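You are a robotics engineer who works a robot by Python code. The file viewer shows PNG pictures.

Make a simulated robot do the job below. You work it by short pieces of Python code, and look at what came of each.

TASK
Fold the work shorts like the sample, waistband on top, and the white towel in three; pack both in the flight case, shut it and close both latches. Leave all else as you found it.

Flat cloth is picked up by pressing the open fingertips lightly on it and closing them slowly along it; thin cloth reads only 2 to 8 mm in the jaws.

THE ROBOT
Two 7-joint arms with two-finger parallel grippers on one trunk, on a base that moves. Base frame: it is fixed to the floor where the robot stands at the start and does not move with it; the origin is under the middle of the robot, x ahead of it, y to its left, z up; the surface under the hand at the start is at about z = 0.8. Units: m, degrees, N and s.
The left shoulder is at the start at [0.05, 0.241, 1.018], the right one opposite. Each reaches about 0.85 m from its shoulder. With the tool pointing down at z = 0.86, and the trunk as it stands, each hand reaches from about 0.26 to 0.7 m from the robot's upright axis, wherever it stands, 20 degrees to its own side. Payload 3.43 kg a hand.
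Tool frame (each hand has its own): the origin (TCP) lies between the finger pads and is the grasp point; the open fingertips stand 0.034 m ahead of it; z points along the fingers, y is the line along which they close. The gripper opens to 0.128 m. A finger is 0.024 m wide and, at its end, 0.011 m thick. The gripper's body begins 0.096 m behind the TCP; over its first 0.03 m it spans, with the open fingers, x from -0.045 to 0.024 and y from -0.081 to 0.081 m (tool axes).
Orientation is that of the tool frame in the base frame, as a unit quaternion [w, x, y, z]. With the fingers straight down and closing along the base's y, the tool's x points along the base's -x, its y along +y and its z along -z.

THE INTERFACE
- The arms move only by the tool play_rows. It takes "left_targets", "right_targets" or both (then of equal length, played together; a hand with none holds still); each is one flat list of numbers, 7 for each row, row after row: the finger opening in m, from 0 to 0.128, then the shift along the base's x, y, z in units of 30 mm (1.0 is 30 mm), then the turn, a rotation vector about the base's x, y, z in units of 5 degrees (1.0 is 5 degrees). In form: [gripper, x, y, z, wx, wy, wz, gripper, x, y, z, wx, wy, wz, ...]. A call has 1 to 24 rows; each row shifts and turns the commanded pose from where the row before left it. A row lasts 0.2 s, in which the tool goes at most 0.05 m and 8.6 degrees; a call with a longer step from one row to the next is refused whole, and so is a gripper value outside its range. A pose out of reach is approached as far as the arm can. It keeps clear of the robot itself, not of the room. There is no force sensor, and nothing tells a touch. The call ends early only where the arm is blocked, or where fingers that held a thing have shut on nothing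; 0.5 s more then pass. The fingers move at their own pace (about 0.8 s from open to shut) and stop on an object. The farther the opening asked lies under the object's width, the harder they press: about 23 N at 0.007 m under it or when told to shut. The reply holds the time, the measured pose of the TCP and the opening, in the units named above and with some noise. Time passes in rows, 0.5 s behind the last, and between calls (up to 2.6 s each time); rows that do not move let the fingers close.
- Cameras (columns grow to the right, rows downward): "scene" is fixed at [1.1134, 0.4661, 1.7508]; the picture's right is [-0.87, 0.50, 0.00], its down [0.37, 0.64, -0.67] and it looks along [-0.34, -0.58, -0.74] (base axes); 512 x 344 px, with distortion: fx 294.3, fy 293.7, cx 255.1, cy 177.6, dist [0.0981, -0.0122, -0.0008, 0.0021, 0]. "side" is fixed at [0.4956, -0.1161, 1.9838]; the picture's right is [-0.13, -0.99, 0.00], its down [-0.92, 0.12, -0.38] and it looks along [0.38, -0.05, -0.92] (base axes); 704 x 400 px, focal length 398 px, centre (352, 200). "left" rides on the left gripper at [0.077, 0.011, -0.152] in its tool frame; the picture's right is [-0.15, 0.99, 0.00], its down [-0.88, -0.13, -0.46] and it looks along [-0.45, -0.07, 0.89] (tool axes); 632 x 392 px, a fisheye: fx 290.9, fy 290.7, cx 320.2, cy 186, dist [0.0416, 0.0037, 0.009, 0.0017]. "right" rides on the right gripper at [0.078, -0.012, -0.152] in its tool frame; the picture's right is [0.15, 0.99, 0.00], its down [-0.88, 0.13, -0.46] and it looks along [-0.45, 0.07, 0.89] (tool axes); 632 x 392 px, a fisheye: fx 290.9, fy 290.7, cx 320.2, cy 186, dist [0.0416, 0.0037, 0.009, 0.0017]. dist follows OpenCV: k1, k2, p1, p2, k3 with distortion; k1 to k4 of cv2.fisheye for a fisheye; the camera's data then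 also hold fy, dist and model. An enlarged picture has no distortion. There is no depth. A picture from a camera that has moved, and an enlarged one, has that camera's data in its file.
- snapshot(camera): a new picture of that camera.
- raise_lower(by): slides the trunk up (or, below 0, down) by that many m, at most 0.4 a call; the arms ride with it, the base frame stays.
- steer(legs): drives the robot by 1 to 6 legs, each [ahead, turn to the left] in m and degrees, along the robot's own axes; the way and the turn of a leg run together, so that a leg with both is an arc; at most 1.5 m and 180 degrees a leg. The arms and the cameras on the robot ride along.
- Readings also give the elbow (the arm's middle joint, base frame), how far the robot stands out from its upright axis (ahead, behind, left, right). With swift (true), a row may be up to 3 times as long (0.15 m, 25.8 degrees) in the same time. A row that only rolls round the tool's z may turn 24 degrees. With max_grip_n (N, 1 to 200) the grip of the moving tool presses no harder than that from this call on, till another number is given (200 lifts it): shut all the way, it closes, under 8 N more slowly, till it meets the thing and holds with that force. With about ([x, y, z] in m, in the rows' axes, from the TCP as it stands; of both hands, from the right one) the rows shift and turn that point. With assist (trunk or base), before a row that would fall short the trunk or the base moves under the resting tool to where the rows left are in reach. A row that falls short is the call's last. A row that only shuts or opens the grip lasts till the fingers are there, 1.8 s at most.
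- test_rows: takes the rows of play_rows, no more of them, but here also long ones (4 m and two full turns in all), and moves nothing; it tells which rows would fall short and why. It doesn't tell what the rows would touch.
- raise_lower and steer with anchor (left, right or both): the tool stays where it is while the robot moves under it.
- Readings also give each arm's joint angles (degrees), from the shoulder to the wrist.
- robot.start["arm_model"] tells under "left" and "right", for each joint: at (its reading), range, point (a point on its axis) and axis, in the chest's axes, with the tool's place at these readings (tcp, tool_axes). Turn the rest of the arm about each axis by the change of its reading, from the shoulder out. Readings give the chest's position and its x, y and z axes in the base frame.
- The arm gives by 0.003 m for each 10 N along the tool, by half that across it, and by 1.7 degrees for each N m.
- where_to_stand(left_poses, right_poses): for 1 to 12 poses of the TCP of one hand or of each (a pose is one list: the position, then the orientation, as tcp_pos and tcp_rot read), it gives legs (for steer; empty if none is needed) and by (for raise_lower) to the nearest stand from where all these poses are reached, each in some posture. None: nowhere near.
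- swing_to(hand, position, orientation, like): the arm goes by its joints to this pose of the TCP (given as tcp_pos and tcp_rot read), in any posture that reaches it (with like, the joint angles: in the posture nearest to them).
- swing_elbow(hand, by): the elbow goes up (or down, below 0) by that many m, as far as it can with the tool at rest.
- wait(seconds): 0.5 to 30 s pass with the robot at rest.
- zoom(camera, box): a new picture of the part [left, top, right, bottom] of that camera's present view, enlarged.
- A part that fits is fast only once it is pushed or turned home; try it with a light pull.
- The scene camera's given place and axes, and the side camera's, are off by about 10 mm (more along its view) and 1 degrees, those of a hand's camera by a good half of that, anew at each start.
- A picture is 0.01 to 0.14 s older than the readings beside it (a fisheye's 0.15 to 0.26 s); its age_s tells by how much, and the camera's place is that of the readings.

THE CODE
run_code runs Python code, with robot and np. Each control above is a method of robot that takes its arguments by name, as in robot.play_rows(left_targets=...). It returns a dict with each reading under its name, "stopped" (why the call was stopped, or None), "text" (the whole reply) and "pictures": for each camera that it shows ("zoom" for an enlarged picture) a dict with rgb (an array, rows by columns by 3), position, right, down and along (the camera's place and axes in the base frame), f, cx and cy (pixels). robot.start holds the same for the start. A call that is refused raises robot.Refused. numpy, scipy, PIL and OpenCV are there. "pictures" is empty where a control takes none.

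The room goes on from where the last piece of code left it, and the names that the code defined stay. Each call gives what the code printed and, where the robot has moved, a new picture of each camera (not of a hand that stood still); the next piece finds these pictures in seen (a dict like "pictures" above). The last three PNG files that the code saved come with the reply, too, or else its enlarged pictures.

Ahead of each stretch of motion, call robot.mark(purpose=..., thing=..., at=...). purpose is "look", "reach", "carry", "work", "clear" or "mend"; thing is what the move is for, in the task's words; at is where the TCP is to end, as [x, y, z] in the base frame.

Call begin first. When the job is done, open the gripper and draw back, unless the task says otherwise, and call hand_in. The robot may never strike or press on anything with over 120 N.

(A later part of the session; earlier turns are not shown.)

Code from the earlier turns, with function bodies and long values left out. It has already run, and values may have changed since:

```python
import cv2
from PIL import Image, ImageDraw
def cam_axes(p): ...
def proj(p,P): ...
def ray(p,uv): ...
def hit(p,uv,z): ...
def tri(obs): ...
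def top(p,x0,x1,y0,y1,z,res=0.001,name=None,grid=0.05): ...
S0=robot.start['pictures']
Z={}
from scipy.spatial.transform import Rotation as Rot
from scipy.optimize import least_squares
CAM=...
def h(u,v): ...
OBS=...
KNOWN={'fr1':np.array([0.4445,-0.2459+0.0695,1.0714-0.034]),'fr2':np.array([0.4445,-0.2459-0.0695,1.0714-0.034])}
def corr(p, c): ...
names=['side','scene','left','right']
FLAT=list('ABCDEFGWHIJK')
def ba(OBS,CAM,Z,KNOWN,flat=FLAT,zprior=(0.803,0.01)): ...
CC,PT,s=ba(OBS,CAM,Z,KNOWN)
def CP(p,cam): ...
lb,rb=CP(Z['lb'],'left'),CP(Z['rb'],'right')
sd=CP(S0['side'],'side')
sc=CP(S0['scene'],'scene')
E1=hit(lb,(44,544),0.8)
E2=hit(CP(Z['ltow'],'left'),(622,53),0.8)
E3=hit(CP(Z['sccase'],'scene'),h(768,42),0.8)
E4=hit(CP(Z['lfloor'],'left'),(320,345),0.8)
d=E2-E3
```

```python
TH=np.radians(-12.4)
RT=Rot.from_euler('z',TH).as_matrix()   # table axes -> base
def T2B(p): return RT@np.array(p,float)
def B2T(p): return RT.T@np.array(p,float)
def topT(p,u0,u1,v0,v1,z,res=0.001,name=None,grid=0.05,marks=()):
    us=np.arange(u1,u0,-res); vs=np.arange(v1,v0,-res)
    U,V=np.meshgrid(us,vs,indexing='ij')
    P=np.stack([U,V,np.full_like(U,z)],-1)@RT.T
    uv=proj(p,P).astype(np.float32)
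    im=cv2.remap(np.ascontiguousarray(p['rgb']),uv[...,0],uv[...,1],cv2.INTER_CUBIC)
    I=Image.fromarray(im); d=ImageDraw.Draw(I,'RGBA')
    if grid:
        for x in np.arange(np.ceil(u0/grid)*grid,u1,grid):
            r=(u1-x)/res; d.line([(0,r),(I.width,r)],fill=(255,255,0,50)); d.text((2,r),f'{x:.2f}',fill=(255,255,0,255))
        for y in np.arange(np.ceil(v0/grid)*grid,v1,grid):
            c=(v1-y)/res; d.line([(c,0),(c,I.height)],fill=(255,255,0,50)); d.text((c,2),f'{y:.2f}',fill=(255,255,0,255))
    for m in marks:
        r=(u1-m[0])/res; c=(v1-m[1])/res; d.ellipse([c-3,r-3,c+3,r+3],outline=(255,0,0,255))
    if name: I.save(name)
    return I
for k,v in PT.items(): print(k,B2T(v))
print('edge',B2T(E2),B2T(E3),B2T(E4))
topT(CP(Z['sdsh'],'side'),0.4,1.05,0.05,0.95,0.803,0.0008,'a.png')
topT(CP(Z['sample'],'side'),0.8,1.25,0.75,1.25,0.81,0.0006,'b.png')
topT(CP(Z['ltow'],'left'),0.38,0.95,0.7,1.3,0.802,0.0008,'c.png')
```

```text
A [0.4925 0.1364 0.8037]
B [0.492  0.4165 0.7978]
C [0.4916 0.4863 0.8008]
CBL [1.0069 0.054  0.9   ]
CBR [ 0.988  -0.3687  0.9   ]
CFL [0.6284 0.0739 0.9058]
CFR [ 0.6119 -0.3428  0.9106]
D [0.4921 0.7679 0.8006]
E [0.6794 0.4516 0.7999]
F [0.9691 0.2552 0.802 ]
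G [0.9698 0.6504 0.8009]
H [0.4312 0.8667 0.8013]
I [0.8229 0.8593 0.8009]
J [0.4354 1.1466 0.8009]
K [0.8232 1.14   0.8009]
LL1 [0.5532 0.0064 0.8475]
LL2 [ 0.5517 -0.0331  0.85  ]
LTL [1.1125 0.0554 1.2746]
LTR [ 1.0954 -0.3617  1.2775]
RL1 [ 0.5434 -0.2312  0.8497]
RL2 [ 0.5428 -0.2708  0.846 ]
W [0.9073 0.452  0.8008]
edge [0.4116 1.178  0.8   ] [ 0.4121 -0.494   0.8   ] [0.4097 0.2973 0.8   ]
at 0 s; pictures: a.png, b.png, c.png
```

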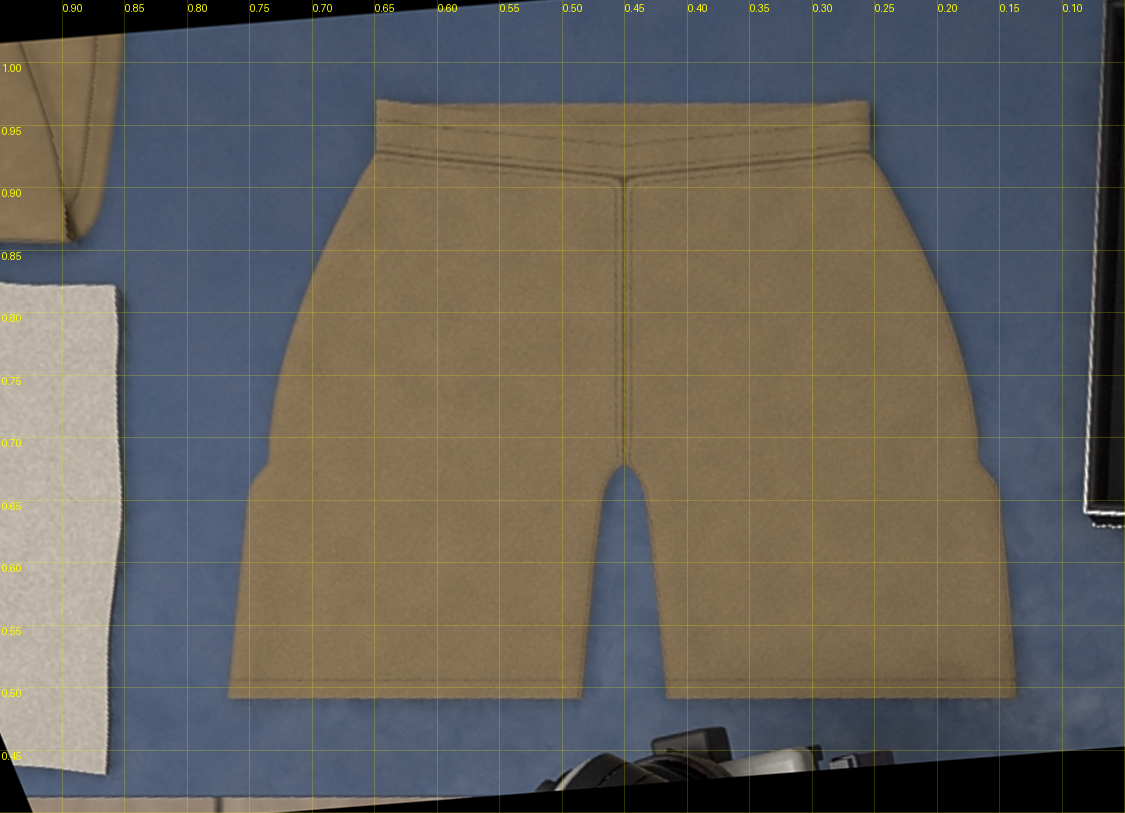

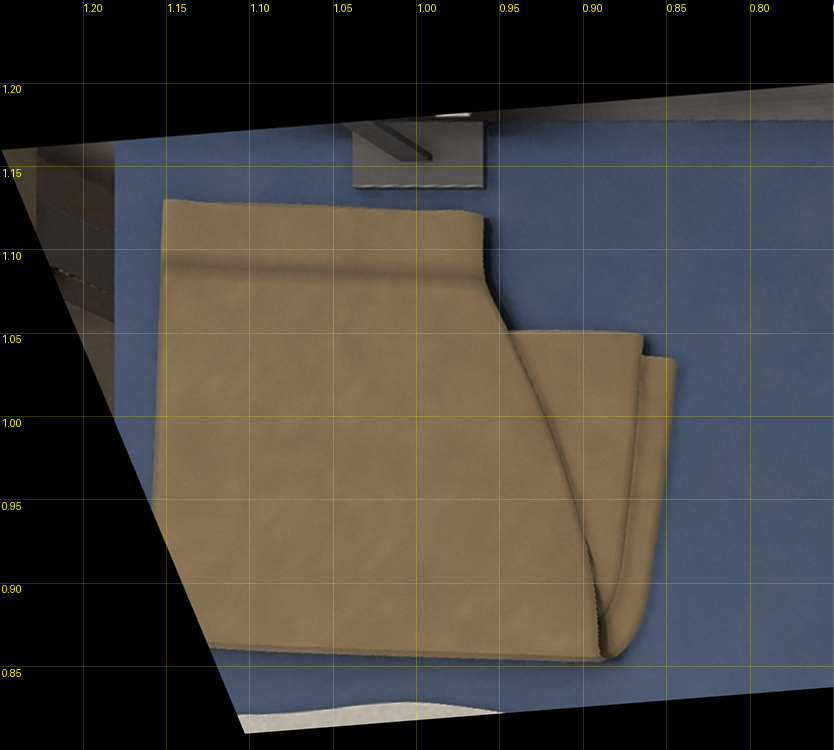

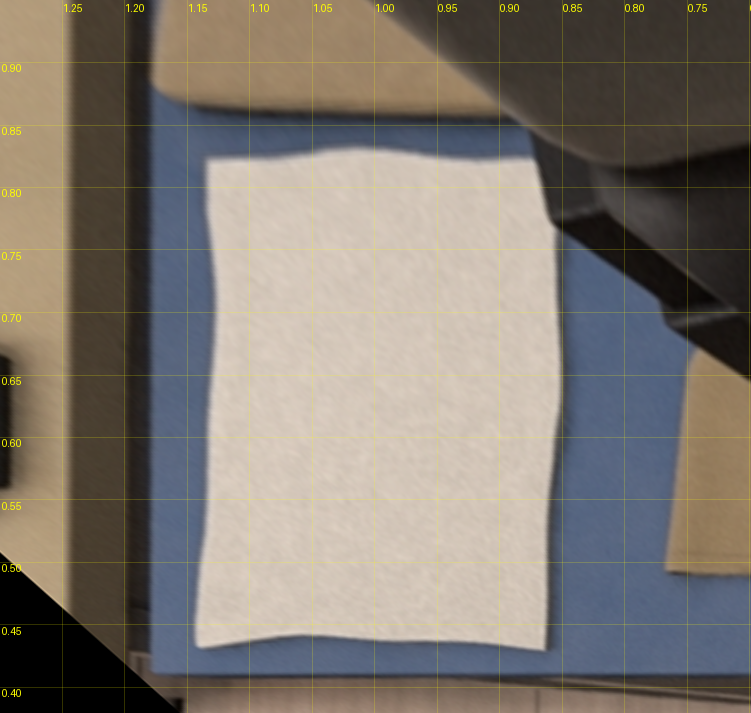

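```python
AM=robot.start['arm_model']
def fk(hand,q):
    m=AM[hand]; R=np.eye(3); t=np.zeros(3); pts=[]
    for i in range(7):
        p=np.array(m['point'][i]); a=np.array(m['axis'][i]); a=a/np.linalg.norm(a)
        pts.append(R@p+t)
        th=np.radians(q[i]-m['at'][i]); K=np.array([[0,-a[2],a[1]],[a[2],0,-a[0]],[-a[1],a[0],0]])
        Ri=np.eye(3)+np.sin(th)*K+(1-np.cos(th))*K@K
        t=R@(p-Ri@p)+t; R=R@Ri
    return R@np.array(m['tcp'])+t, R@np.array(m['tool_axes']).T, np.array(pts)
def Rz(d): return Rot.from_euler('z',d,degrees=True).as_matrix()
DOWN=np.array([[-1,0,0],[0,1,0],[0,0,-1.]])
def tool(yaw=0,pitch=0,roll=0):
    # table axes: yaw about z; pitch>0 fingers point ahead (about closing axis); roll>0 fingers point left
    return Rz(yaw)@Rot.from_euler('x',roll,degrees=True).as_matrix()@Rot.from_euler('y',-pitch,degrees=True).as_matrix()@DOWN
def ik(hand,stand,p,R,q0=None,zc=1.0176,w=0.002):
    Rb=Rz(stand[2]); o=np.array([stand[0],stand[1],zc])
    pc=Rb.T@(np.array(p)-o); Rc=Rb.T@R
    m=AM[hand]; rg=np.array(m['range']); q0=np.array(m['at'] if q0 is None else q0,float)
    def res(q):
        t,Rq,pts=fk(hand,q)
        return np.r_[(t-pc)*100,Rot.from_matrix(Rq@Rc.T).as_rotvec()*20,(q-q0)*w]
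    s=least_squares(res,np.clip(q0,rg[:,0]+2.1,rg[:,1]-2.1),bounds=(rg[:,0]+2,rg[:,1]-2))
    t,Rq,pts=fk(hand,s.x)
    return s.x,np.linalg.norm(t-pc),np.degrees(Rot.from_matrix(Rq@Rc.T).magnitude()),(pts@Rb.T+o),Rb@t+o,Rb@Rq
def spheres(pts,t,R):
    S=[]
    for a,b,r in [(pts[1],pts[3],0.055),(pts[3],pts[5],0.05),(pts[5],t-R[:,2]*0.12,0.048)]:
        S+=[np.r_[a+(b-a)*s,r] for s in np.linspace(0,1,9)]
    S+=[np.r_[t+R@np.array([-0.01,y,-0.115]),0.036] for y in np.linspace(-0.055,0.055,5)]
    S+=[np.r_[t+R@np.array([0.075,0,-0.16]),0.03]]
    S+=[np.r_[t+R@np.array([0,y,z]),0.015] for y in(-0.035,0.035) for z in(-0.06,-0.02,0.02)]
    return np.array(S)
def clear(a,b):
    A=spheres(*a[3:]);B=spheres(*b[3:])
    return (np.linalg.norm(A[:,None,:3]-B[None,:,:3],axis=2)-A[:,None,3]-B[None,:,3]).min()
def tcp_from_tip(tip,R):
    # tip: lowest point of the finger ends, midway between the fingers
    s=-np.sign(R[2,0])*min(1,abs(R[2,0])/0.15)
    p=np.array(tip)-R@np.array([0.012*s,0,0.034]); 
    p[2]=tip[2]-0.034*R[2,2]+0.012*abs(R[2,0]); return p
for st0,st1 in [((0.2,0.25,10),(0.2,0.25,50)),((0.2,0.2,15),(0.2,0.2,55)),((0.2,0.2,25),(0.2,0.2,60)),((0.2,0.15,25),(0.2,0.15,60))]:
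    RL=tool(0);RR=tool(10,35)
    a=ik('left',st0,tcp_from_tip((0.525,0.17,0.8),RL),RL); b=ik('right',st0,tcp_from_tip((0.945,0.285,0.8),RR),RR)
    print(st0,'L',a[0].round(),round(a[1],4),'R',b[0].round(),round(b[1],4),'clear',clear(a,b).round(3),a[3][3],b[3][3])
    RL=tool(0,0,-15);RR=tool(25,45)
    a=ik('left',st1,tcp_from_tip((0.525,0.72,0.815),RL),RL,a[0]); b=ik('right',st1,tcp_from_tip((0.945,0.61,0.815),RR),RR,b[0])
    print(st1,'L',a[0].round(),round(a[1],4),'R',b[0].round(),round(b[1],4),'clear',clear(a,b).round(3),a[3][3],b[3][3])
d=ray(sc,(453,211)); o=sc['position']; print('hip',o+d*(0.19-o[1])/d[1])
d=ray(sc,(410,263)); print('wheel',o+d*(0.1-o[2])/d[2])
```

```text
(0.2, 0.25, 10) L [ 134.  -18. -116.   90.  139.  -59.   74.] 0.0 R [ 110.    3. -135.   53.  -72.   45. -131.] 0.0 clear 0.007 [0.439  0.4215 1.2106] [0.5838 0.07   1.1097]
(0.2, 0.25, 50) L [ 104.    2. -118.   36.  134.  -92.  -21.] 0.0 R [ 115.   22. -145.   63.  -94.   42. -104.] 0.0 clear 0.216 [0.2494 0.6696 1.0844] [0.6713 0.2754 1.1253]
(0.2, 0.2, 15) L [ 133.  -14. -115.   95.  137.  -58.   70.] 0.0 R [ 110.    3. -137.   52.  -73.   46. -127.] 0.0 clear 0.027 [0.4239 0.4135 1.2145] [0.5975 0.0555 1.1101]
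(0.2, 0.2, 55) L [  98.  -12. -117.    8.  131.  -98.  -35.] 0.0143 R [ 112.   21. -145.   56.  -91.   43. -107.] 0.0 clear 0.224 [0.2684 0.5774 1.0478] [0.6695 0.2709 1.1124]
(0.2, 0.2, 25) L [ 128.  -21. -109.   87.  132.  -65.   67.] 0.0 R [ 116.   20. -138.   70.  -85.   47. -114.] 0.0 clear 0.044 [0.4029 0.4186 1.187 ] [0.6332 0.0351 1.1345]
(0.2, 0.2, 60) L [  97.  -16. -110.    8.  125.  -95.  -35.] 0.0233 R [ 116.   31. -145.   65.  -98.   45. -102.] 0.0 clear 0.229 [0.2527 0.5629 1.0476] [0.6891 0.2667 1.1207]
(0.2, 0.15, 25) L [ 131.  -14. -113.   94.  134.  -60.   63.] 0.0 R [ 113.   11. -139.   60.  -78.   48. -117.] 0.0 clear 0.056 [0.3895 0.4009 1.2068] [0.6274 0.0347 1.1238]
(0.2, 0.15, 60) L [  97.  -13. -112.    8.  125.  -91.  -38.] 0.0371 R [ 108.   21. -145.   47.  -86.   45. -112.] 0.0 clear 0.235 [0.2414 0.5257 1.0471] [0.6626 0.2681 1.0952]
hip [-0.0368  0.19    0.655 ]
wheel [-0.081   0.1851  0.1   ]
at 0 s; pictures: none, as the robot has not moved
```

```python
def ik_el(hand,stand,p,R,ez,q0=None,zc=1.0176):
    Rb=Rz(stand[2]); o=np.array([stand[0],stand[1],zc])
    pc=Rb.T@(np.array(p)-o); Rc=Rb.T@R
    m=AM[hand]; rg=np.array(m['range']); q0=np.array(m['at'] if q0 is None else q0,float)
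    def res(q):
        t,Rq,pts=fk(hand,q)
        return np.r_[(t-pc)*100,Rot.from_matrix(Rq@Rc.T).as_rotvec()*20,(q-q0)*0.0003,(pts[3][2]+zc-ez)*2]
    s=least_squares(res,np.clip(q0,rg[:,0]+2.1,rg[:,1]-2.1),bounds=(rg[:,0]+2,rg[:,1]-2))
    t,Rq,pts=fk(hand,s.x)
    return s.x,np.linalg.norm(t-pc),np.degrees(Rot.from_matrix(Rq@Rc.T).magnitude()),(pts@Rb.T+o),Rb@t+o,Rb@Rq
for st0 in [(0.2,0.25,15),(0.2,0.25,25),(0.2,0.2,15),(0.2,0.2,25),(0.2,0.15,25),(0.2,0.2,35)]:
  for ez in (1.0,1.1):
    RL=tool(0);RR=tool(0,35)
    a=ik('left',st0,tcp_from_tip((0.525,0.17,0.8),RL),RL); b=ik_el('right',st0,tcp_from_tip((0.945,0.285,0.8),RR),RR,ez)
    print(st0,ez,'L',a[0].round(),round(a[1],4),'R',b[0].round(),round(b[1],4),'clear',clear(a,b).round(3),b[3][3])
for st1 in [(0.2,0.2,45),(0.2,0.2,50),(0.2,0.22,45),(0.2,0.22,50),(0.2,0.25,45)]:
  for yaw,pit in [(0,45),(15,40),(30,40)]:
    RL=tool(0,10,0);RR=tool(yaw,pit)
    a=ik('left',st1,tcp_from_tip((0.525,0.72,0.815),RL),RL); b=ik('right',st1,tcp_from_tip((0.945,0.61,0.815),RR),RR)
    print(st1,yaw,pit,'L',a[0].round(),round(a[1],4),'R',b[0].round(),round(b[1],4))
```

```text
(0.2, 0.25, 15) 1.0 L [ 130.  -21. -111.   86.  135.  -63.   74.] 0.0 R [  86.   16.  -80.   58. -127.   77. -121.] 0.0 clear 0.002 [0.6206 0.0453 1.0013]
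(0.2, 0.25, 15) 1.1 L [ 130.  -21. -111.   86.  135.  -63.   74.] 0.0 R [ 108.   11. -126.   58.  -90.   56. -113.] 0.0 clear 0.009 [0.6081 0.0651 1.1003]
(0.2, 0.25, 25) 1.0 L [104. -21. -90.  84. 103. -83.  80.] 0.0114 R [  86.   34.  -81.   75. -127.   81. -114.] 0.0 clear 0.023 [0.656  0.0225 1.0011]
(0.2, 0.25, 25) 1.1 L [104. -21. -90.  84. 103. -83.  80.] 0.0114 R [ 110.   30. -122.   75. -102.   61. -105.] 0.0 clear 0.049 [0.6462 0.037  1.1003]
(0.2, 0.2, 15) 1.0 L [ 133.  -14. -115.   95.  137.  -58.   70.] 0.0 R [  86.    5.  -78.   46. -130.   76. -123.] 0.0 clear 0.008 [0.6126 0.0513 1.0017]
(0.2, 0.2, 15) 1.1 L [ 133.  -14. -115.   95.  137.  -58.   70.] 0.0 R [ 108.   -2. -136.   46.  -75.   53. -117.] 0.0 clear 0.006 [0.5935 0.0787 1.1001]
(0.2, 0.2, 25) 1.0 L [ 128.  -21. -109.   87.  132.  -65.   67.] 0.0 R [  86.   25.  -81.   66. -128.   81. -114.] 0.0 clear 0.025 [0.6568 0.022  1.0012]
(0.2, 0.2, 25) 1.1 L [ 128.  -21. -109.   87.  132.  -65.   67.] 0.0 R [ 108.   21. -123.   66.  -98.   61. -105.] 0.0 clear 0.04 [0.6445 0.038  1.1003]
(0.2, 0.15, 25) 1.0 L [ 131.  -14. -113.   94.  134.  -60.   63.] 0.0 R [  86.   15.  -79.   54. -130.   80. -115.] 0.0 clear 0.036 [0.6485 0.0267 1.0014]
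(0.2, 0.15, 25) 1.1 L [ 131.  -14. -113.   94.  134.  -60.   63.] 0.0 R [ 108.    9. -129.   54.  -88.   59. -108.] 0.0 clear 0.046 [0.6315 0.0467 1.1003]
(0.2, 0.2, 35) 1.0 L [104. -21. -90.  86. 103. -81.  72.] 0.0129 R [  85.   43.  -81.   80. -128.   84. -108.] 0.0 clear 0.038 [0.6885 0.0071 1.0011]
(0.2, 0.2, 35) 1.1 L [104. -21. -90.  86. 103. -81.  72.] 0.0129 R [ 112.   39. -123.   80. -106.   66.  -98.] 0.0 clear 0.057 [0.6785 0.0197 1.1003]
(0.2, 0.2, 45) 0 45 L [ 114.   19. -123.   66.  122.  -69.   -8.] 0.0 R [  92.   -9. -142.    8.  -80.   60. -110.] 0.0193
(0.2, 0.2, 45) 15 40 L [ 114.   19. -123.   66.  122.  -69.   -8.] 0.0 R [  94.   -5. -141.    8.  -67.   56. -131.] 0.0096
(0.2, 0.2, 45) 30 40 L [ 114.   19. -123.   66.  122.  -69.   -8.] 0.0 R [  97.    1. -138.   16.  -62.   50. -147.] 0.0001
(0.2, 0.2, 50) 0 45 L [ 111.   11. -121.   58.  124.  -71.  -12.] 0.0 R [  92.   -4. -144.    8.  -78.   63. -111.] 0.0088
(0.2, 0.2, 50) 15 40 L [ 111.   11. -121.   58.  124.  -71.  -12.] 0.0 R [  98.    2. -144.   17.  -67.   57. -126.] 0.0001
(0.2, 0.2, 50) 30 40 L [ 111.   11. -121.   58.  124.  -71.  -12.] 0.0 R [ 106.   13. -141.   39.  -71.   45. -133.] 0.0
(0.2, 0.22, 45) 0 45 L [ 115.   20. -122.   71.  122.  -68.   -4.] 0.0 R [  92.   -8. -144.    8.  -77.   62. -111.] 0.0111
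(0.2, 0.22, 45) 15 40 L [ 115.   20. -122.   71.  122.  -68.   -4.] 0.0 R [  94.   -4. -143.    8.  -65.   58. -132.] 0.0016
(0.2, 0.22, 45) 30 40 L [ 115.   20. -122.   71.  122.  -68.   -4.] 0.0 R [ 104.    8. -139.   34.  -69.   45. -137.] 0.0
(0.2, 0.22, 50) 0 45 L [ 113.   11. -121.   62.  124.  -70.   -8.] 0.0 R [  93.   -3. -145.    8.  -76.   65. -111.] 0.001
(0.2, 0.22, 50) 15 40 L [ 113.   11. -121.   62.  124.  -70.   -8.] 0.0 R [ 105.    9. -145.   35.  -73.   53. -117.] 0.0
(0.2, 0.22, 50) 30 40 L [ 113.   11. -121.   62.  124.  -70.   -8.] 0.0 R [ 109.   18. -142.   48.  -76.   43. -128.] 0.0
(0.2, 0.25, 45) 0 45 L [ 117.   19. -122.   76.  121.  -66.    1.] 0.0 R [  96.   -5. -145.   15.  -77.   63. -109.] 0.0001
(0.2, 0.25, 45) 15 40 L [ 117.   19. -122.   76.  121.  -66.    1.] 0.0 R [ 106.    6. -144.   37.  -73.   52. -117.] 0.0
(0.2, 0.25, 45) 30 40 L [ 117.   19. -122.   76.  121.  -66.    1.] 0.0 R [ 109.   15. -140.   48.  -76.   42. -129.] 0.0
at 0 s; pictures: none, as the robot has not moved
```

```python
from scipy.spatial.transform import Slerp
from scipy.interpolate import CubicSpline, PchipInterpolator
ST={'r':robot.start}
def q2R(q): return Rot.from_quat([q[1],q[2],q[3],q[0]]).as_matrix()
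def R2q(R): q=Rot.from_matrix(R).as_quat(); return [q[3],q[0],q[1],q[2]]
def meas(hand,r=None):
    r=r or ST['r']; return B2T(r[hand+'_tcp_pos']),RT.T@q2R(r[hand+'_tcp_rot']),r[hand+'_opening']
def stand(r=None):
    r=r or ST['r']; c=B2T(r['chest position']); ax=RT.T@np.array(r['chest axes'][0])
    return np.array([c[0],c[1],np.degrees(np.arctan2(ax[1],ax[0]))])
CMD={hd:list(meas(hd)) for hd in('left','right')}
def sync(*hands):
    for hd in hands or ('left','right'):
        p,R,g=meas(hd); CMD[hd][0]=p; CMD[hd][1]=R
def show(r):
    ST['r']=r
    print('t',r['t'],'stopped',r['stopped'],'stand',stand().round(3),'chest z',r['chest position'][2])
    for hd in('left','right'):
        p,R,g=meas(hd)
        print(hd,'tcp',p.round(4),'err',(p-CMD[hd][0]).round(4),'rot err',np.degrees(Rot.from_matrix(R@CMD[hd][1].T).as_rotvec()).round(1),'open',g,'q',r[hd+'_joint angles'],'elb',B2T(r[hd+'_elbow']).round(3))
    if r['stopped']: print(r['text'])
def arc(st,leg):
    d,a=leg; th=np.radians(st[2]); a_=np.radians(a)
    ch=d if abs(a_)<1e-6 else 2*d/a_*np.sin(a_/2)
    return np.array([st[0]+ch*np.cos(th+a_/2),st[1]+ch*np.sin(th+a_/2),st[2]+a])
def mark(purpose,thing,at): robot.mark(purpose=purpose,thing=thing,at=[float(x) for x in T2B(at)])
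def drive(legs,**k):
    r=robot.steer(legs=[[float(a),float(b)] for a,b in legs],**k); ST['r']=r; sync(); show(r); return r
st=stand(); goal=np.array([0.195,0.19,24])
s=least_squares(lambda x:(arc(arc(st,(x[0],x[1])),(x[0],x[2]))-goal)*[100,100,1],[0.15,50,-40]); print(st,s.x)
legs=[(s.x[0],s.x[1]),(s.x[0],s.x[2])]
mark('reach','work shorts',(0.525,0.17,0.835))
r=drive(legs)
print(r['text'])
```

```text
[ 0.   0.  12.4] [  0.1412  57.8667 -46.2667]
t 5.2 stopped None stand [ 0.195  0.192 24.528] chest z 1.0176
left tcp [0.5635 0.5418 1.059 ] err [0. 0. 0.] rot err [0. 0. 0.] open 0.128 q [141.6, 21.5, -123.7, 71.6, 137.0, -97.5, 38.7] elb [0.274 0.6   1.242]
right tcp [0.7015 0.1522 1.0718] err [0. 0. 0.] rot err [0. 0. 0.] open 0.128 q [148.5, 34.5, -126.2, 81.0, -46.0, 100.9, -144.6] elb [ 0.543 -0.094  1.237]
t: 5.2
left_tcp_pos: [0.6667, 0.4082, 1.059]
left_tcp_rot: [0.0, -0.106, 0.994, 0.0]
left_opening: 0.128
left_joint angles: [141.6, 21.5, -123.7, 71.6, 137.0, -97.5, 38.7]
left_elbow: [0.396, 0.527, 1.242]
right_tcp_pos: [0.7178, -0.002, 1.0718]
right_tcp_rot: [0.0, -0.105, 0.994, 0.001]
right_opening: 0.128
right_joint angles: [148.5, 34.5, -126.2, 81.0, -46.0, 100.9, -144.6]
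right_elbow: [0.51, -0.208, 1.237]
trunk travel left (down, up): [-0.189, 0.212]
robot x, y, heading: [0.2337, 0.1436, 12.0]
stands out: [0.53, 0.28, 0.41, 0.48]
chest position: [0.2314, 0.1452, 1.0176]
chest axes: [[0.9777, 0.2101, 0.0002], [-0.2101, 0.9777, -0.0003], [-0.0002, 0.0002, 1.0]]
at 5 s; pictures: scene, right, left, side
```

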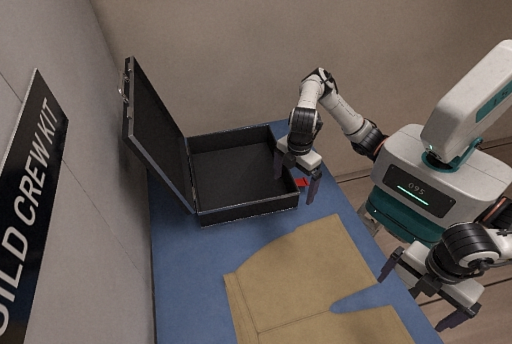

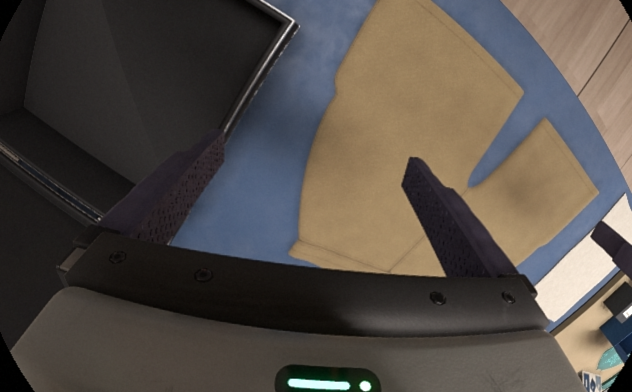

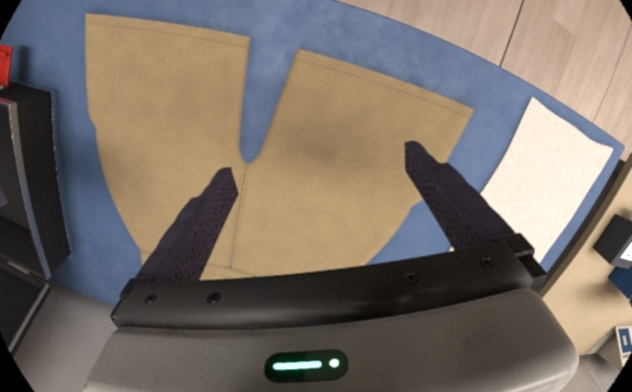

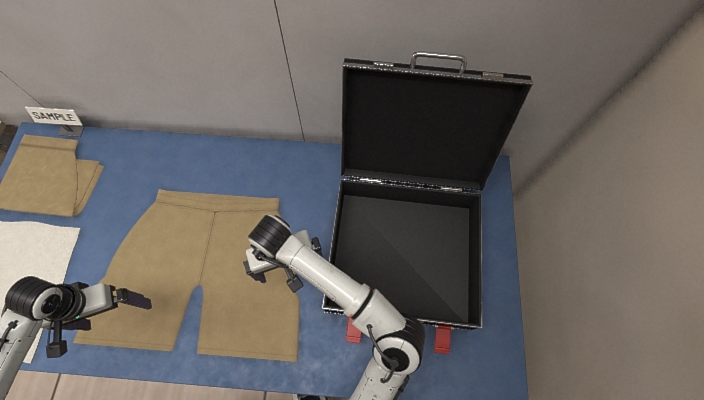

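```python
Z['l1']=robot.zoom(camera='left',box=[70,0,350,200])['pictures']['zoom']; CAM['l1']='left'
Z['l2']=robot.zoom(camera='left',box=[400,60,632,250])['pictures']['zoom']; CAM['l2']='left'
Z['r1']=robot.zoom(camera='right',box=[270,0,610,290])['pictures']['zoom']; CAM['r1']='right'
for k in ['l1','l2','r1']:
    I=Image.fromarray(Z[k]['rgb']).resize((Z[k]['rgb'].shape[1]*2,Z[k]['rgb'].shape[0]*2),Image.BICUBIC); d=ImageDraw.Draw(I)
    q=CP(Z[k],CAM[k])
    for n,P in PT.items():
        if (P-q['position'])@q['along']>0.05:
            u=(proj(q,P)+0.5)*2-0.5; d.ellipse([u[0]-2,u[1]-2,u[0]+2,u[1]+2],outline='red'); d.text((u[0]+8,u[1]),f'{n} {u[0]:.0f},{u[1]:.0f}',fill='red')
    I.save(k+'.png')
```

```text
at 5 s; pictures: l1.png, l2.png, r1.png
```

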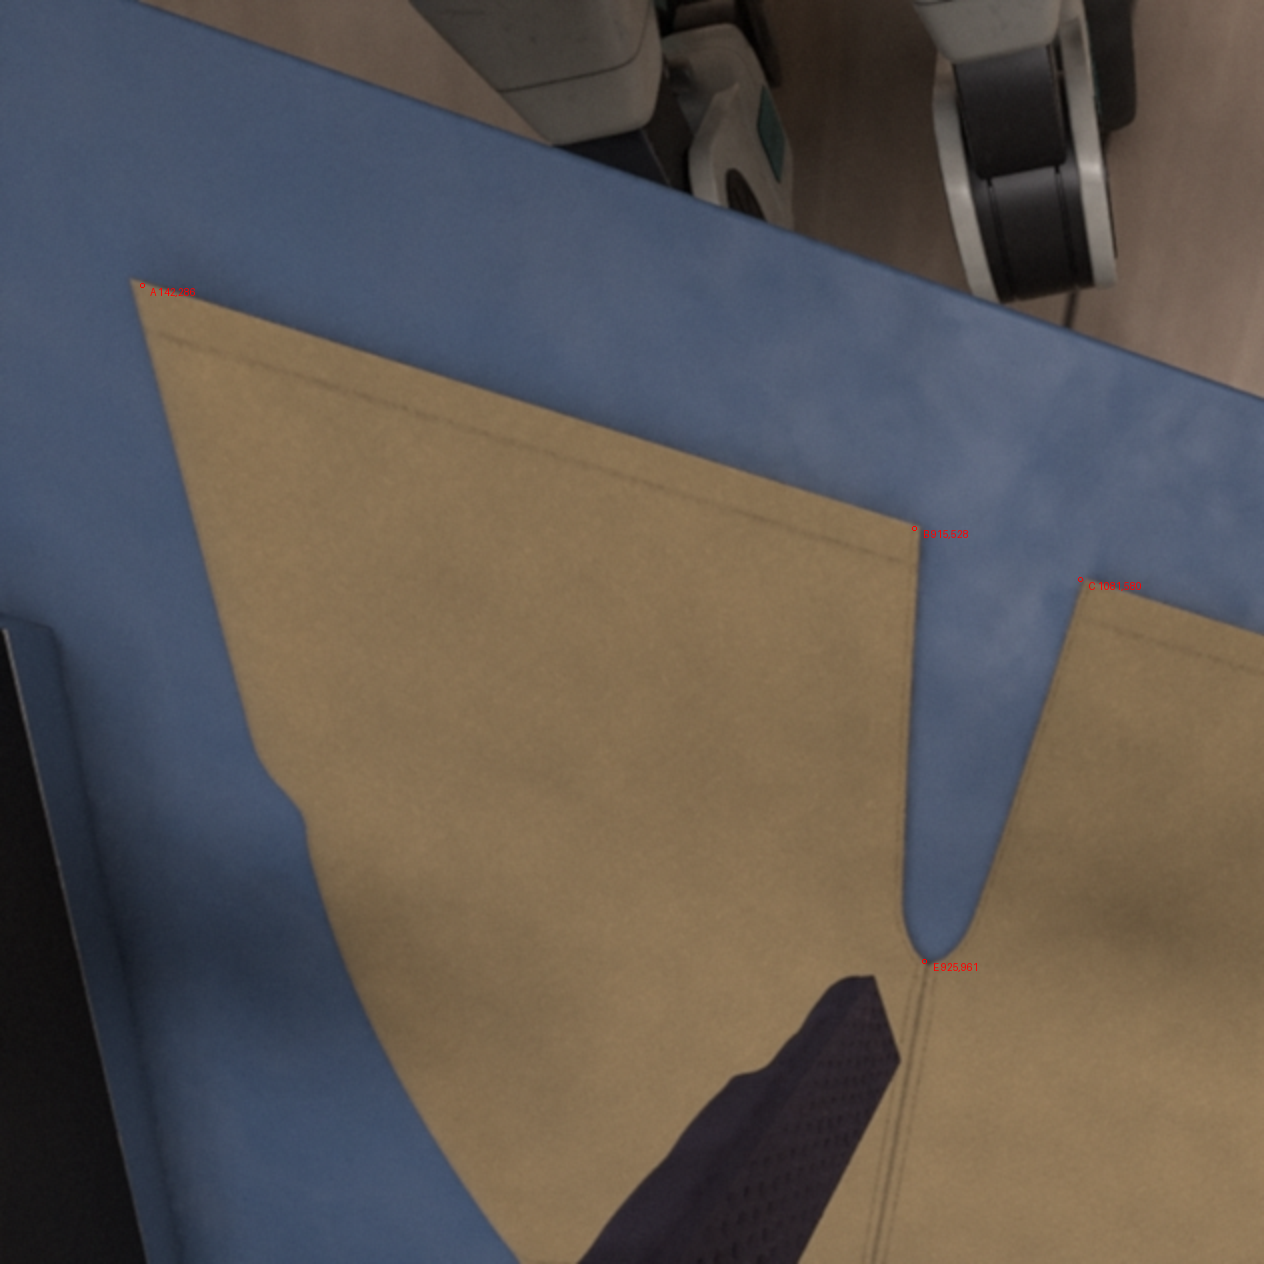

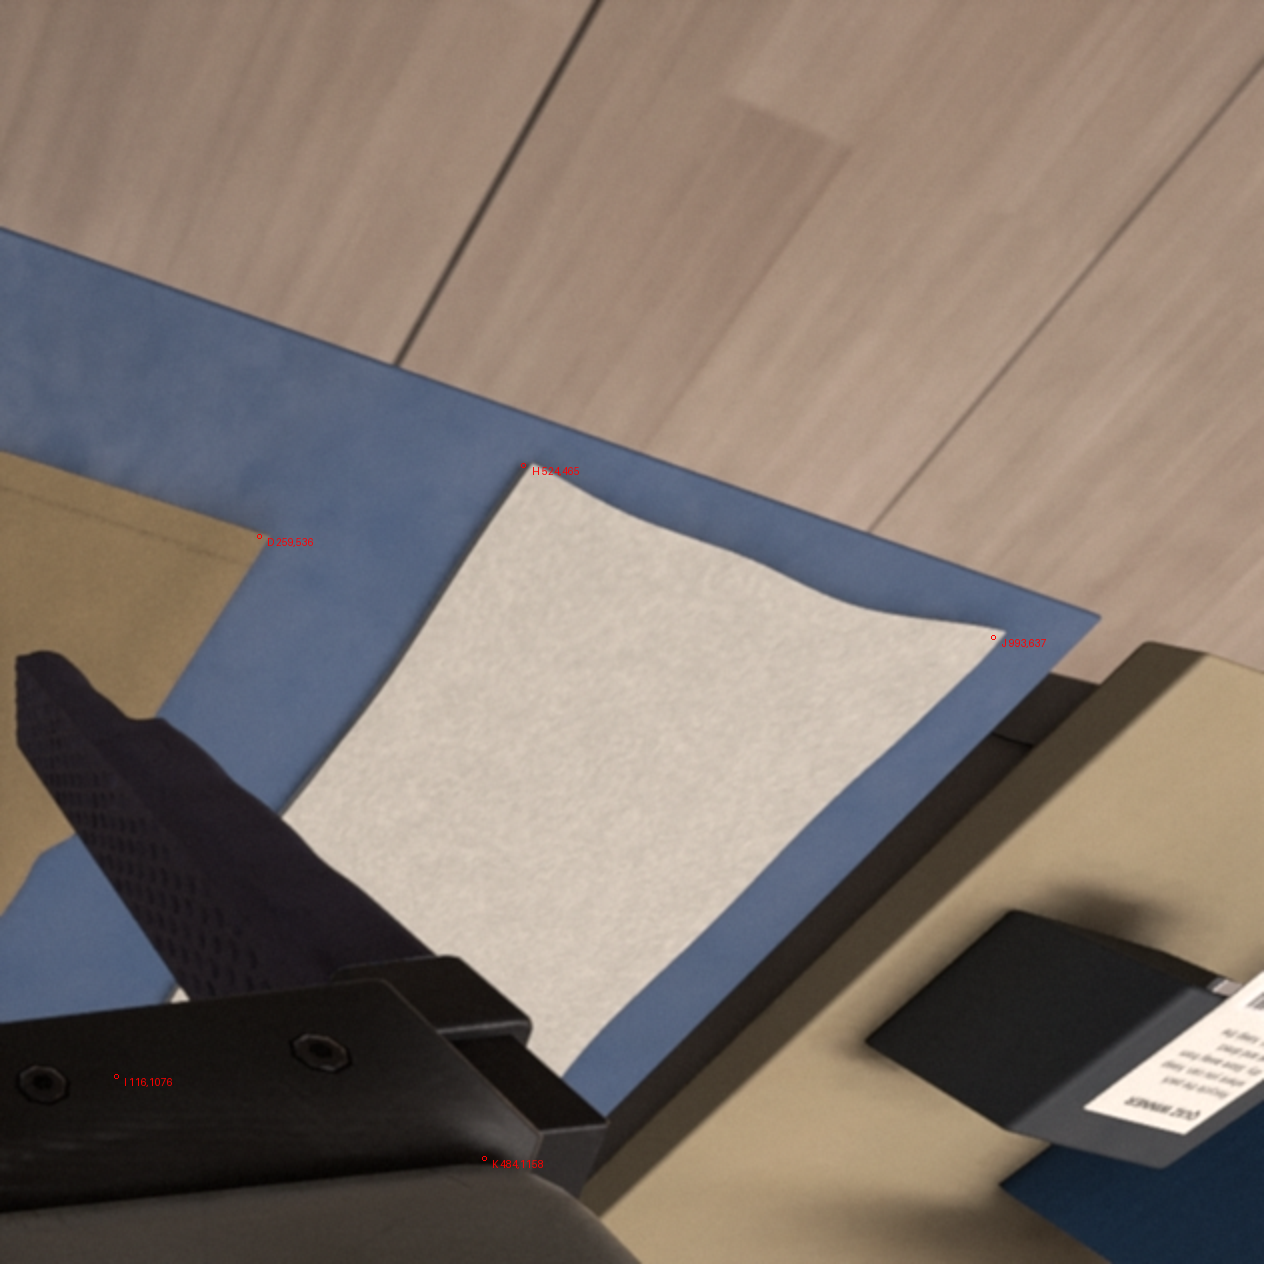

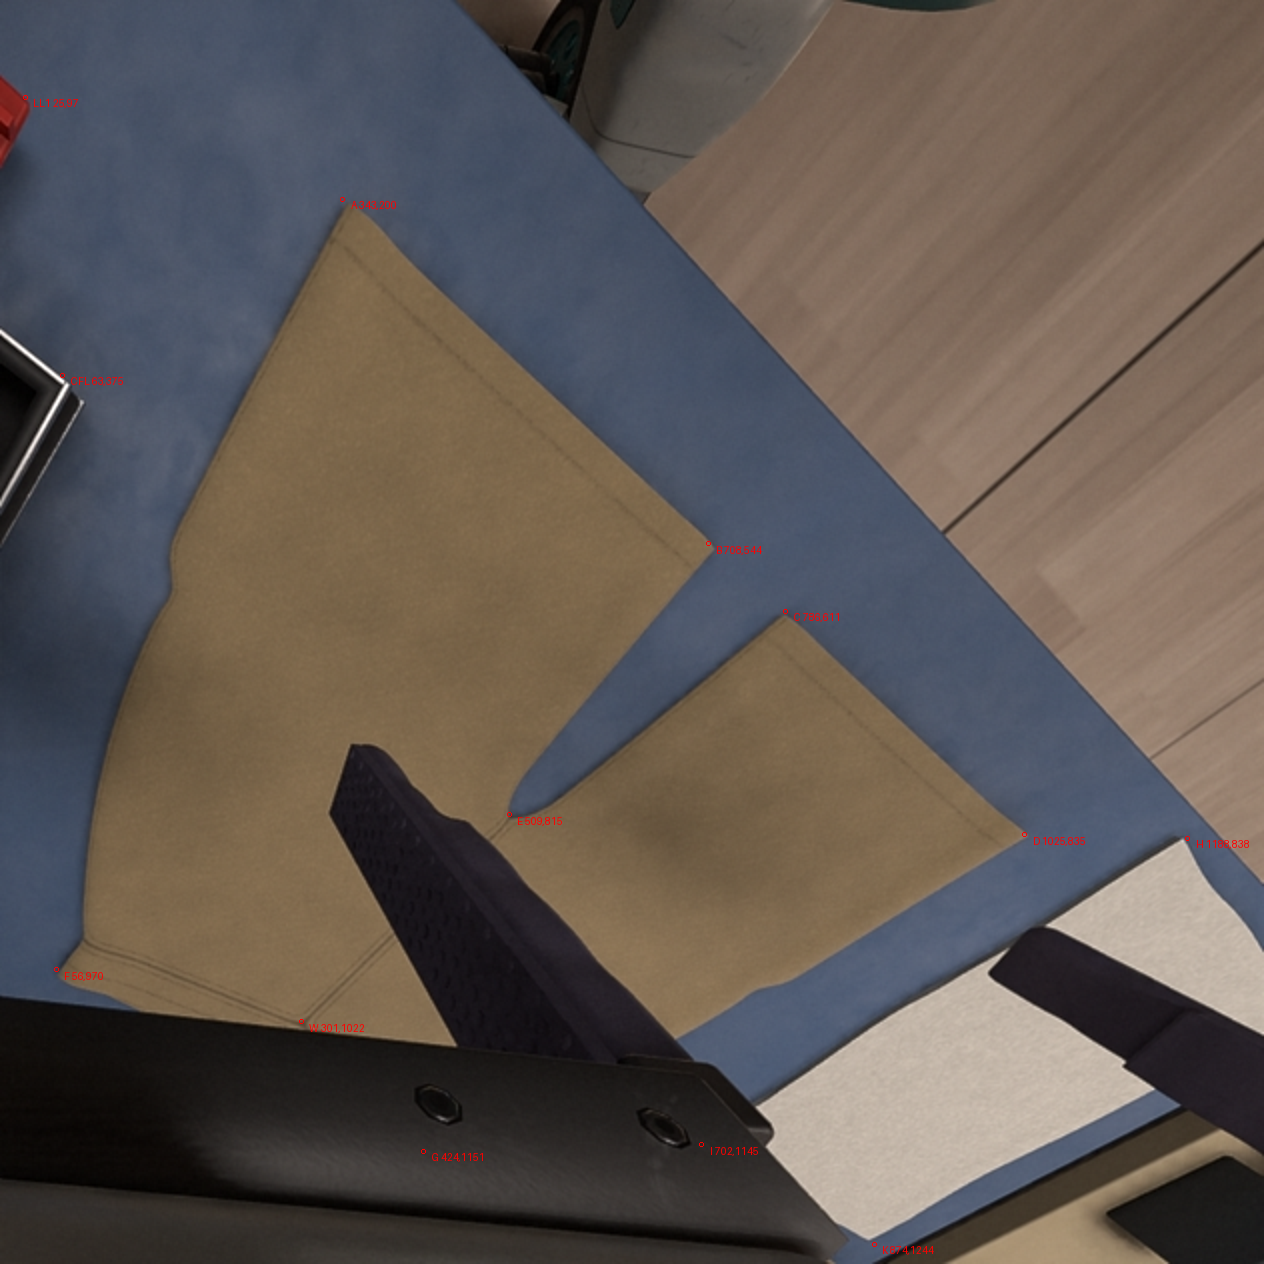

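```python
OBS['l1']=dict(A=h(130,278),B=h(921,525),C=h(1085,577),E=h(928,963),lf1=h(887.5,1017))
OBS['l2']=dict(D=h(272,535),H=h(532,462),J=h(1007,631),lf2=h(16.5,700))
OBS['r1']=dict(A=h(352,201),B=h(714,548),C=h(785,613),D=h(1026,838),E=h(512,817),W=h(303,1024),H=h(1184,838),K=h(869,1240),CFL=h(70,383),LL1=h(29,104),rf2=h(341,778.5),lf1b=h(1010,950))
del OBS['r1']['lf1b']
r=ST['r']
for n,hd,y in [('lf1','left',-0.064),('lf2','left',0.064),('rf2','right',0.064)]:
    KNOWN[n]=np.array(r[hd+'_tcp_pos'])+q2R(r[hd+'_tcp_rot'])@np.array([0,y,0.034])
CC,PT,s=ba(OBS,CAM,Z,KNOWN)
print(s.cost,len(s.fun),s.x[24],np.abs(s.fun).max())
J=s.jac; print('sd z',np.sqrt(np.linalg.inv(J.T@J)[24,24]))
for n in names: print(n,np.degrees(CC[n][:3]),CC[n][3:])
for k,v in PT.items(): print(k,B2T(v))
for z,n in [('l1','lf1'),('l2','lf2'),('r1','rf2')]: print(proj(CP(Z[z],CAM[z]),KNOWN[n])-OBS[z][n])
```

```text
44.05623262536517 199 0.8015707620960351 2.7942639706276395
sd z 0.001722516733994988
side [ 0.5244 -0.0393  0.078 ] [ 0.0025 -0.0022 -0.0086]
scene [0.4268 0.5515 0.9684] [-0.0033 -0.0034 -0.0096]
left [-0.0112 -0.4792 -0.0542] [-0.0017 -0.0023 -0.0109]
right [ 0.5248 -0.2437  0.2889] [0.0003 0.0021 0.0049]
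A [0.4933 0.1407 0.8052]
B [0.491  0.4225 0.7986]
C [0.4904 0.4915 0.801 ]
CBL [1.0109 0.0602 0.9   ]
CBR [ 0.9942 -0.3632  0.9   ]
CFL [0.6302 0.0784 0.9052]
CFR [ 0.6156 -0.342   0.9079]
D [0.4891 0.776  0.8014]
E [0.6793 0.4583 0.8002]
F [0.9718 0.2626 0.8026]
G [0.9706 0.6603 0.8016]
H [0.4268 0.8741 0.8013]
I [0.8216 0.8698 0.8016]
J [0.4272 1.1557 0.8025]
K [0.8217 1.1539 0.8012]
LL1 [0.5552 0.01   0.8455]
LL2 [ 0.554  -0.0296  0.8469]
LTL [1.1171 0.0617 1.2769]
LTR [ 1.1027 -0.3589  1.2783]
RL1 [ 0.5462 -0.2296  0.8475]
RL2 [ 0.546  -0.2696  0.8425]
W [0.9088 0.4601 0.8017]
[1.9478 0.1713]
[-0.0732  1.4045]
[-1.0246 -1.1369]
at 5 s; pictures: none, as the robot has not moved
```

```python
def curve(hd,wps,ss=None):
    W=[tuple(CMD[hd])]+[tuple(w) for w in wps]
    P=np.array([w[0] for w in W],float); Rs=Rot.from_matrix(np.array([w[1] for w in W])); G=np.array([w[2] for w in W],float)
    if ss is None:
        d=np.maximum(np.linalg.norm(np.diff(P,axis=0),axis=1),np.degrees((Rs[1:]*Rs[:-1].inv()).magnitude())*0.004)+1e-4
        ss=np.r_[0,np.cumsum(d)]/d.sum()
    else: ss=np.r_[0,ss]
    fp=PchipInterpolator(ss,P); fr=Slerp(ss,Rs)
    return lambda s:(fp(s),fr(np.clip(s,0,1)).as_matrix(),float(np.interp(s,ss,G)))
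def ease(n,e=0.25):
    t=np.linspace(0,1,400); v=np.minimum(1,0.3+0.7*np.minimum(t,1-t)/e) if e>0 else np.ones(400)
    s=np.r_[0,np.cumsum((v[1:]+v[:-1])/2)]; s/=s[-1]
    return np.interp(np.arange(1,n+1)/n,t,s)
def to_rows(hd,poses):
    p0,R0,_=CMD[hd]; rows=[]
    for p,R,g in poses:
        rows.append([float(np.clip(g,0,0.128))]+list(RT@(p-p0)/0.03)+list(RT@np.degrees(Rot.from_matrix(R@R0.T).as_rotvec())/5)); p0,R0=p,R
    return np.array(rows)
def plan(left=None,right=None,v=0.04,w=7.5,n=None,ss=None,e=0.25):
    C={hd:curve(hd,x,ss.get(hd) if isinstance(ss,dict) else ss) for hd,x in(('left',left),('right',right)) if x}
    for N in ([n] if n else range(1,200)):
        PS={hd:[c(s) for s in ease(N,e)] for hd,c in C.items()}
        if n or all(np.linalg.norm(to_rows(hd,ps)[:,1:4],axis=1).max()*0.03<=v and np.linalg.norm(to_rows(hd,ps)[:,4:],axis=1).max()*5<=w for hd,ps in PS.items()): return PS
def test(PS):
    n=len(next(iter(PS.values())))
    if n>24:
        idx=np.unique(np.round(np.linspace(0,n-1,24)).astype(int)); PS={hd:[ps[i] for i in idx] for hd,ps in PS.items()}
    r=robot.test_rows(**{hd+'_targets':[float(x) for x in to_rows(hd,ps).ravel()] for hd,ps in PS.items()}); print(n,'rows:',r['text']); return r
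def play(PS,quiet=False,**k):
    n=len(next(iter(PS.values())))
    for i in range(0,n,24):
        r=robot.play_rows(**{hd+'_targets':[float(x) for x in to_rows(hd,ps[i:i+24]).ravel()] for hd,ps in PS.items()},**k)
        for hd,ps in PS.items(): CMD[hd]=list(ps[i:i+24][-1])
        ST['r']=r
        if r['stopped']: break
    if not quiet or r['stopped']: show(r)
    return r
def sim(PS,every=1,st=None):
    st=stand() if st is None else st; q={hd:ST['r'][hd+'_joint angles'] for hd in('left','right')}; zc=ST['r']['chest position'][2]
    n=len(next(iter(PS.values()))); out=[]
    for i in sorted(set(list(range(0,n,every))+[n-1])):
        a={}
        for hd in q:
            p,R,_=PS[hd][i] if hd in PS else CMD[hd]
            a[hd]=ik(hd,st,p,R,q[hd],zc); q[hd]=a[hd][0]
        print(i,'err',round(a['left'][1],3),round(a['right'][1],3),'clear',clear(a['left'],a['right']).round(3),q['left'].round(),q['right'].round())
def TP(tip,R,g): return (tcp_from_tip(tip,R),R,g)
RL=tool(0); RR=tool(5,35)
PS=plan(left=[TP((0.53,0.30,0.93),tool(8),0.08),TP((0.522,0.176,0.835),RL,0.06)],
        right=[TP((0.89,0.26,0.93),tool(10,25),0.08),TP((0.94,0.295,0.835),RR,0.06)],ss={'left':[0.62,1],'right':[0.5,1]})
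sim(PS,2); test(PS)
```

```text
0 err 0.0 0.0 clear 0.218 [ 142.   21. -123.   74.  138.  -97.   40.] [ 147.   33. -127.   79.  -47.   99. -145.]
2 err 0.0 0.0 clear 0.184 [ 143.   20. -121.   80.  139.  -93.   44.] [ 142.   30. -128.   74.  -51.   92. -145.]
4 err 0.0 0.0 clear 0.173 [ 144.   16. -118.   86.  141.  -88.   48.] [ 135.   24. -129.   66.  -56.   83. -143.]
6 err 0.0 0.0 clear 0.145 [ 143.   11. -116.   91.  142.  -83.   52.] [ 130.   21. -131.   63.  -61.   72. -137.]
8 err 0.0 0.0 clear 0.127 [ 142.    5. -113.   93.  143.  -78.   55.] [ 127.   18. -134.   63.  -65.   64. -131.]
10 err 0.0 0.0 clear 0.102 [ 140.   -3. -111.   92.  143.  -73.   58.] [ 123.   15. -136.   61.  -68.   59. -127.]
12 err 0.0 0.0 clear 0.067 [ 138.  -11. -110.   91.  142.  -68.   60.] [ 120.   13. -138.   61.  -72.   55. -121.]
14 err 0.0 0.0 clear 0.039 [ 136.  -17. -110.   89.  141.  -65.   61.] [ 119.   12. -140.   62.  -75.   51. -116.]
15 err 0.0 0.0 clear 0.03 [ 136.  -18. -111.   88.  141.  -65.   61.] [ 119.   12. -141.   63.  -76.   50. -114.]
16 rows: every row is in reach
at 5 s; pictures: scene, side
```

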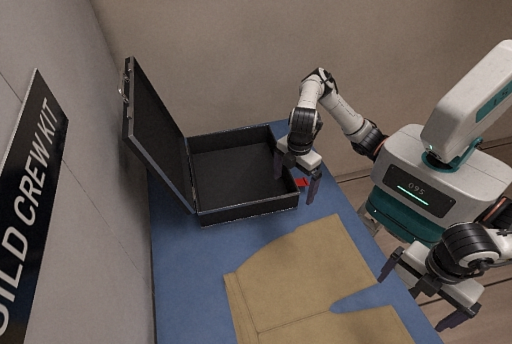

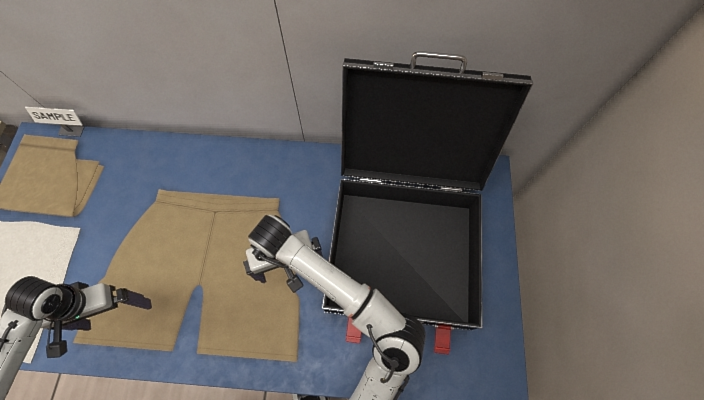

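```python
PS2={'left':PS['left'][1::2]+[TP((0.522,0.176,0.80),RL,0.06),TP((0.522,0.206,0.80),RL,0),TP((0.522,0.23,0.88),RL,0),TP((0.522,0.32,0.95),RL,0)],
     'right':PS['right'][1::2]+[TP((0.94,0.295,0.80),RR,0.06),TP((0.94,0.325,0.80),RR,0),TP((0.94,0.34,0.86),RR,0),TP((0.94,0.39,0.90),RR,0)]}
r=test(PS2)
if 'every row' in r['text']:
    mark('reach','work shorts',PS['left'][-1][0])
    play(PS)
```

```text
12 rows: every row is in reach
t 9.5 stopped None stand [ 0.195  0.191 24.504] chest z 1.0173
left tcp [0.522  0.1762 0.8687] err [ 0.      0.0002 -0.0003] rot err [0.1 0.1 0.1] open 0.061 q [115.5, -13.9, -94.5, 87.7, 115.5, -81.1, 74.1] elb [0.424 0.458 1.143]
right tcp [0.9306 0.294  0.8688] err [ 0.0002 -0.0002 -0.0009] rot err [-0.2 -0.2  0. ] open 0.059 q [113.0, 17.1, -127.0, 62.9, -89.1, 58.3, -113.1] elb [0.629 0.04  1.124]
at 10 s; pictures: scene, right, left, side
```

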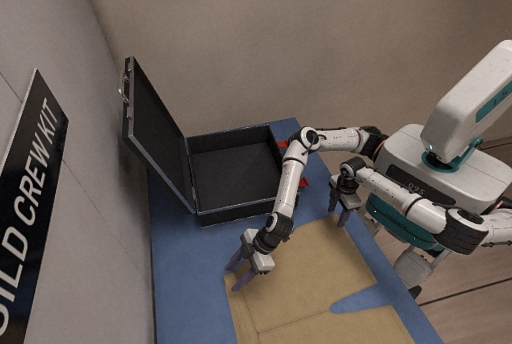

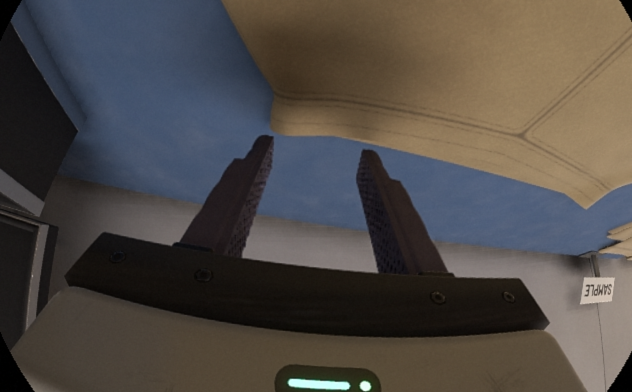

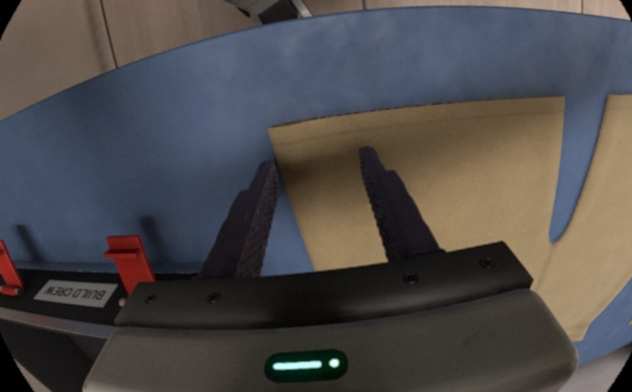

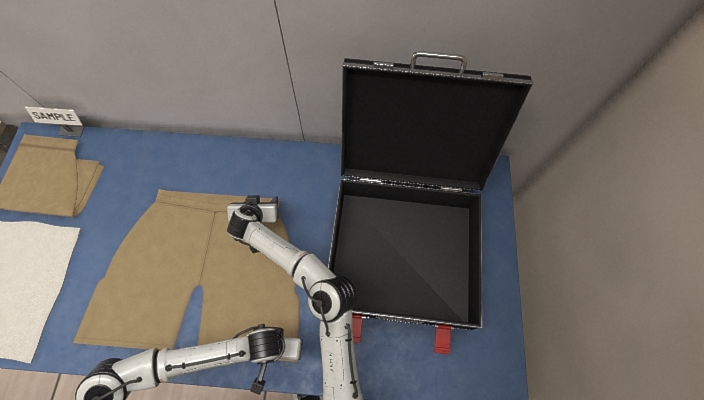

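```python
def annot(k,name=None,extra={}):
    I=Image.fromarray(Z[k]['rgb']).resize((Z[k]['rgb'].shape[1]*2,Z[k]['rgb'].shape[0]*2),Image.BICUBIC); d=ImageDraw.Draw(I)
    q=CP(Z[k],CAM[k])
    for n,P in {**PT,**extra}.items():
        if (P-q['position'])@q['along']>0.05:
            u=(proj(q,P)+0.5)*2-0.5; d.ellipse([u[0]-2,u[1]-2,u[0]+2,u[1]+2],outline='red'); d.text((u[0]+8,u[1]),f'{n} {u[0]:.0f},{u[1]:.0f}',fill='red')
    I.save(name or k+'.png')
def tips(hd):
    r=ST['r']; g=r[hd+'_opening']/2
    return {f'{hd[0]}{"+" if sy>0 else "-"}{sx}':np.array(r[hd+'_tcp_pos'])+q2R(r[hd+'_tcp_rot'])@np.array([0.012*sx,sy*g,0.034]) for sx in(-1,1) for sy in(-1,1)}
Z['l3']=robot.zoom(camera='left',box=[240,70,420,230])['pictures']['zoom']; CAM['l3']='left'
Z['r3']=robot.zoom(camera='right',box=[230,60,410,220])['pictures']['zoom']; CAM['r3']='right'
annot('l3',extra=tips('left')); annot('r3',extra=tips('right'))
SV={'r3':dict(seen)}
for k,uv in dict(A=(269,127),B=(565,97),C=(609,95),E=(554,243)).items(): print(k,B2T(hit(CP(seen['left'],'left'),uv,0.802)),B2T(PT[k]))
for k,uv in dict(F=(271,131),W=(522,136),G=(588,208)).items(): print(k,B2T(hit(CP(seen['right'],'right'),uv,0.802)),B2T(PT[k]))
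```

```text
A [0.4933 0.1397 0.802 ] [0.4933 0.1407 0.8052]
B [0.4919 0.4199 0.802 ] [0.491  0.4225 0.7986]
C [0.4907 0.4888 0.802 ] [0.4904 0.4915 0.801 ]
E [0.6765 0.4553 0.802 ] [0.6793 0.4583 0.8002]
F [0.9836 0.2596 0.802 ] [0.9718 0.2626 0.8026]
W [0.9129 0.4602 0.802 ] [0.9088 0.4601 0.8017]
G [0.9877 0.6888 0.802 ] [0.9706 0.6603 0.8016]
at 10 s; pictures: l3.png, r3.png
```

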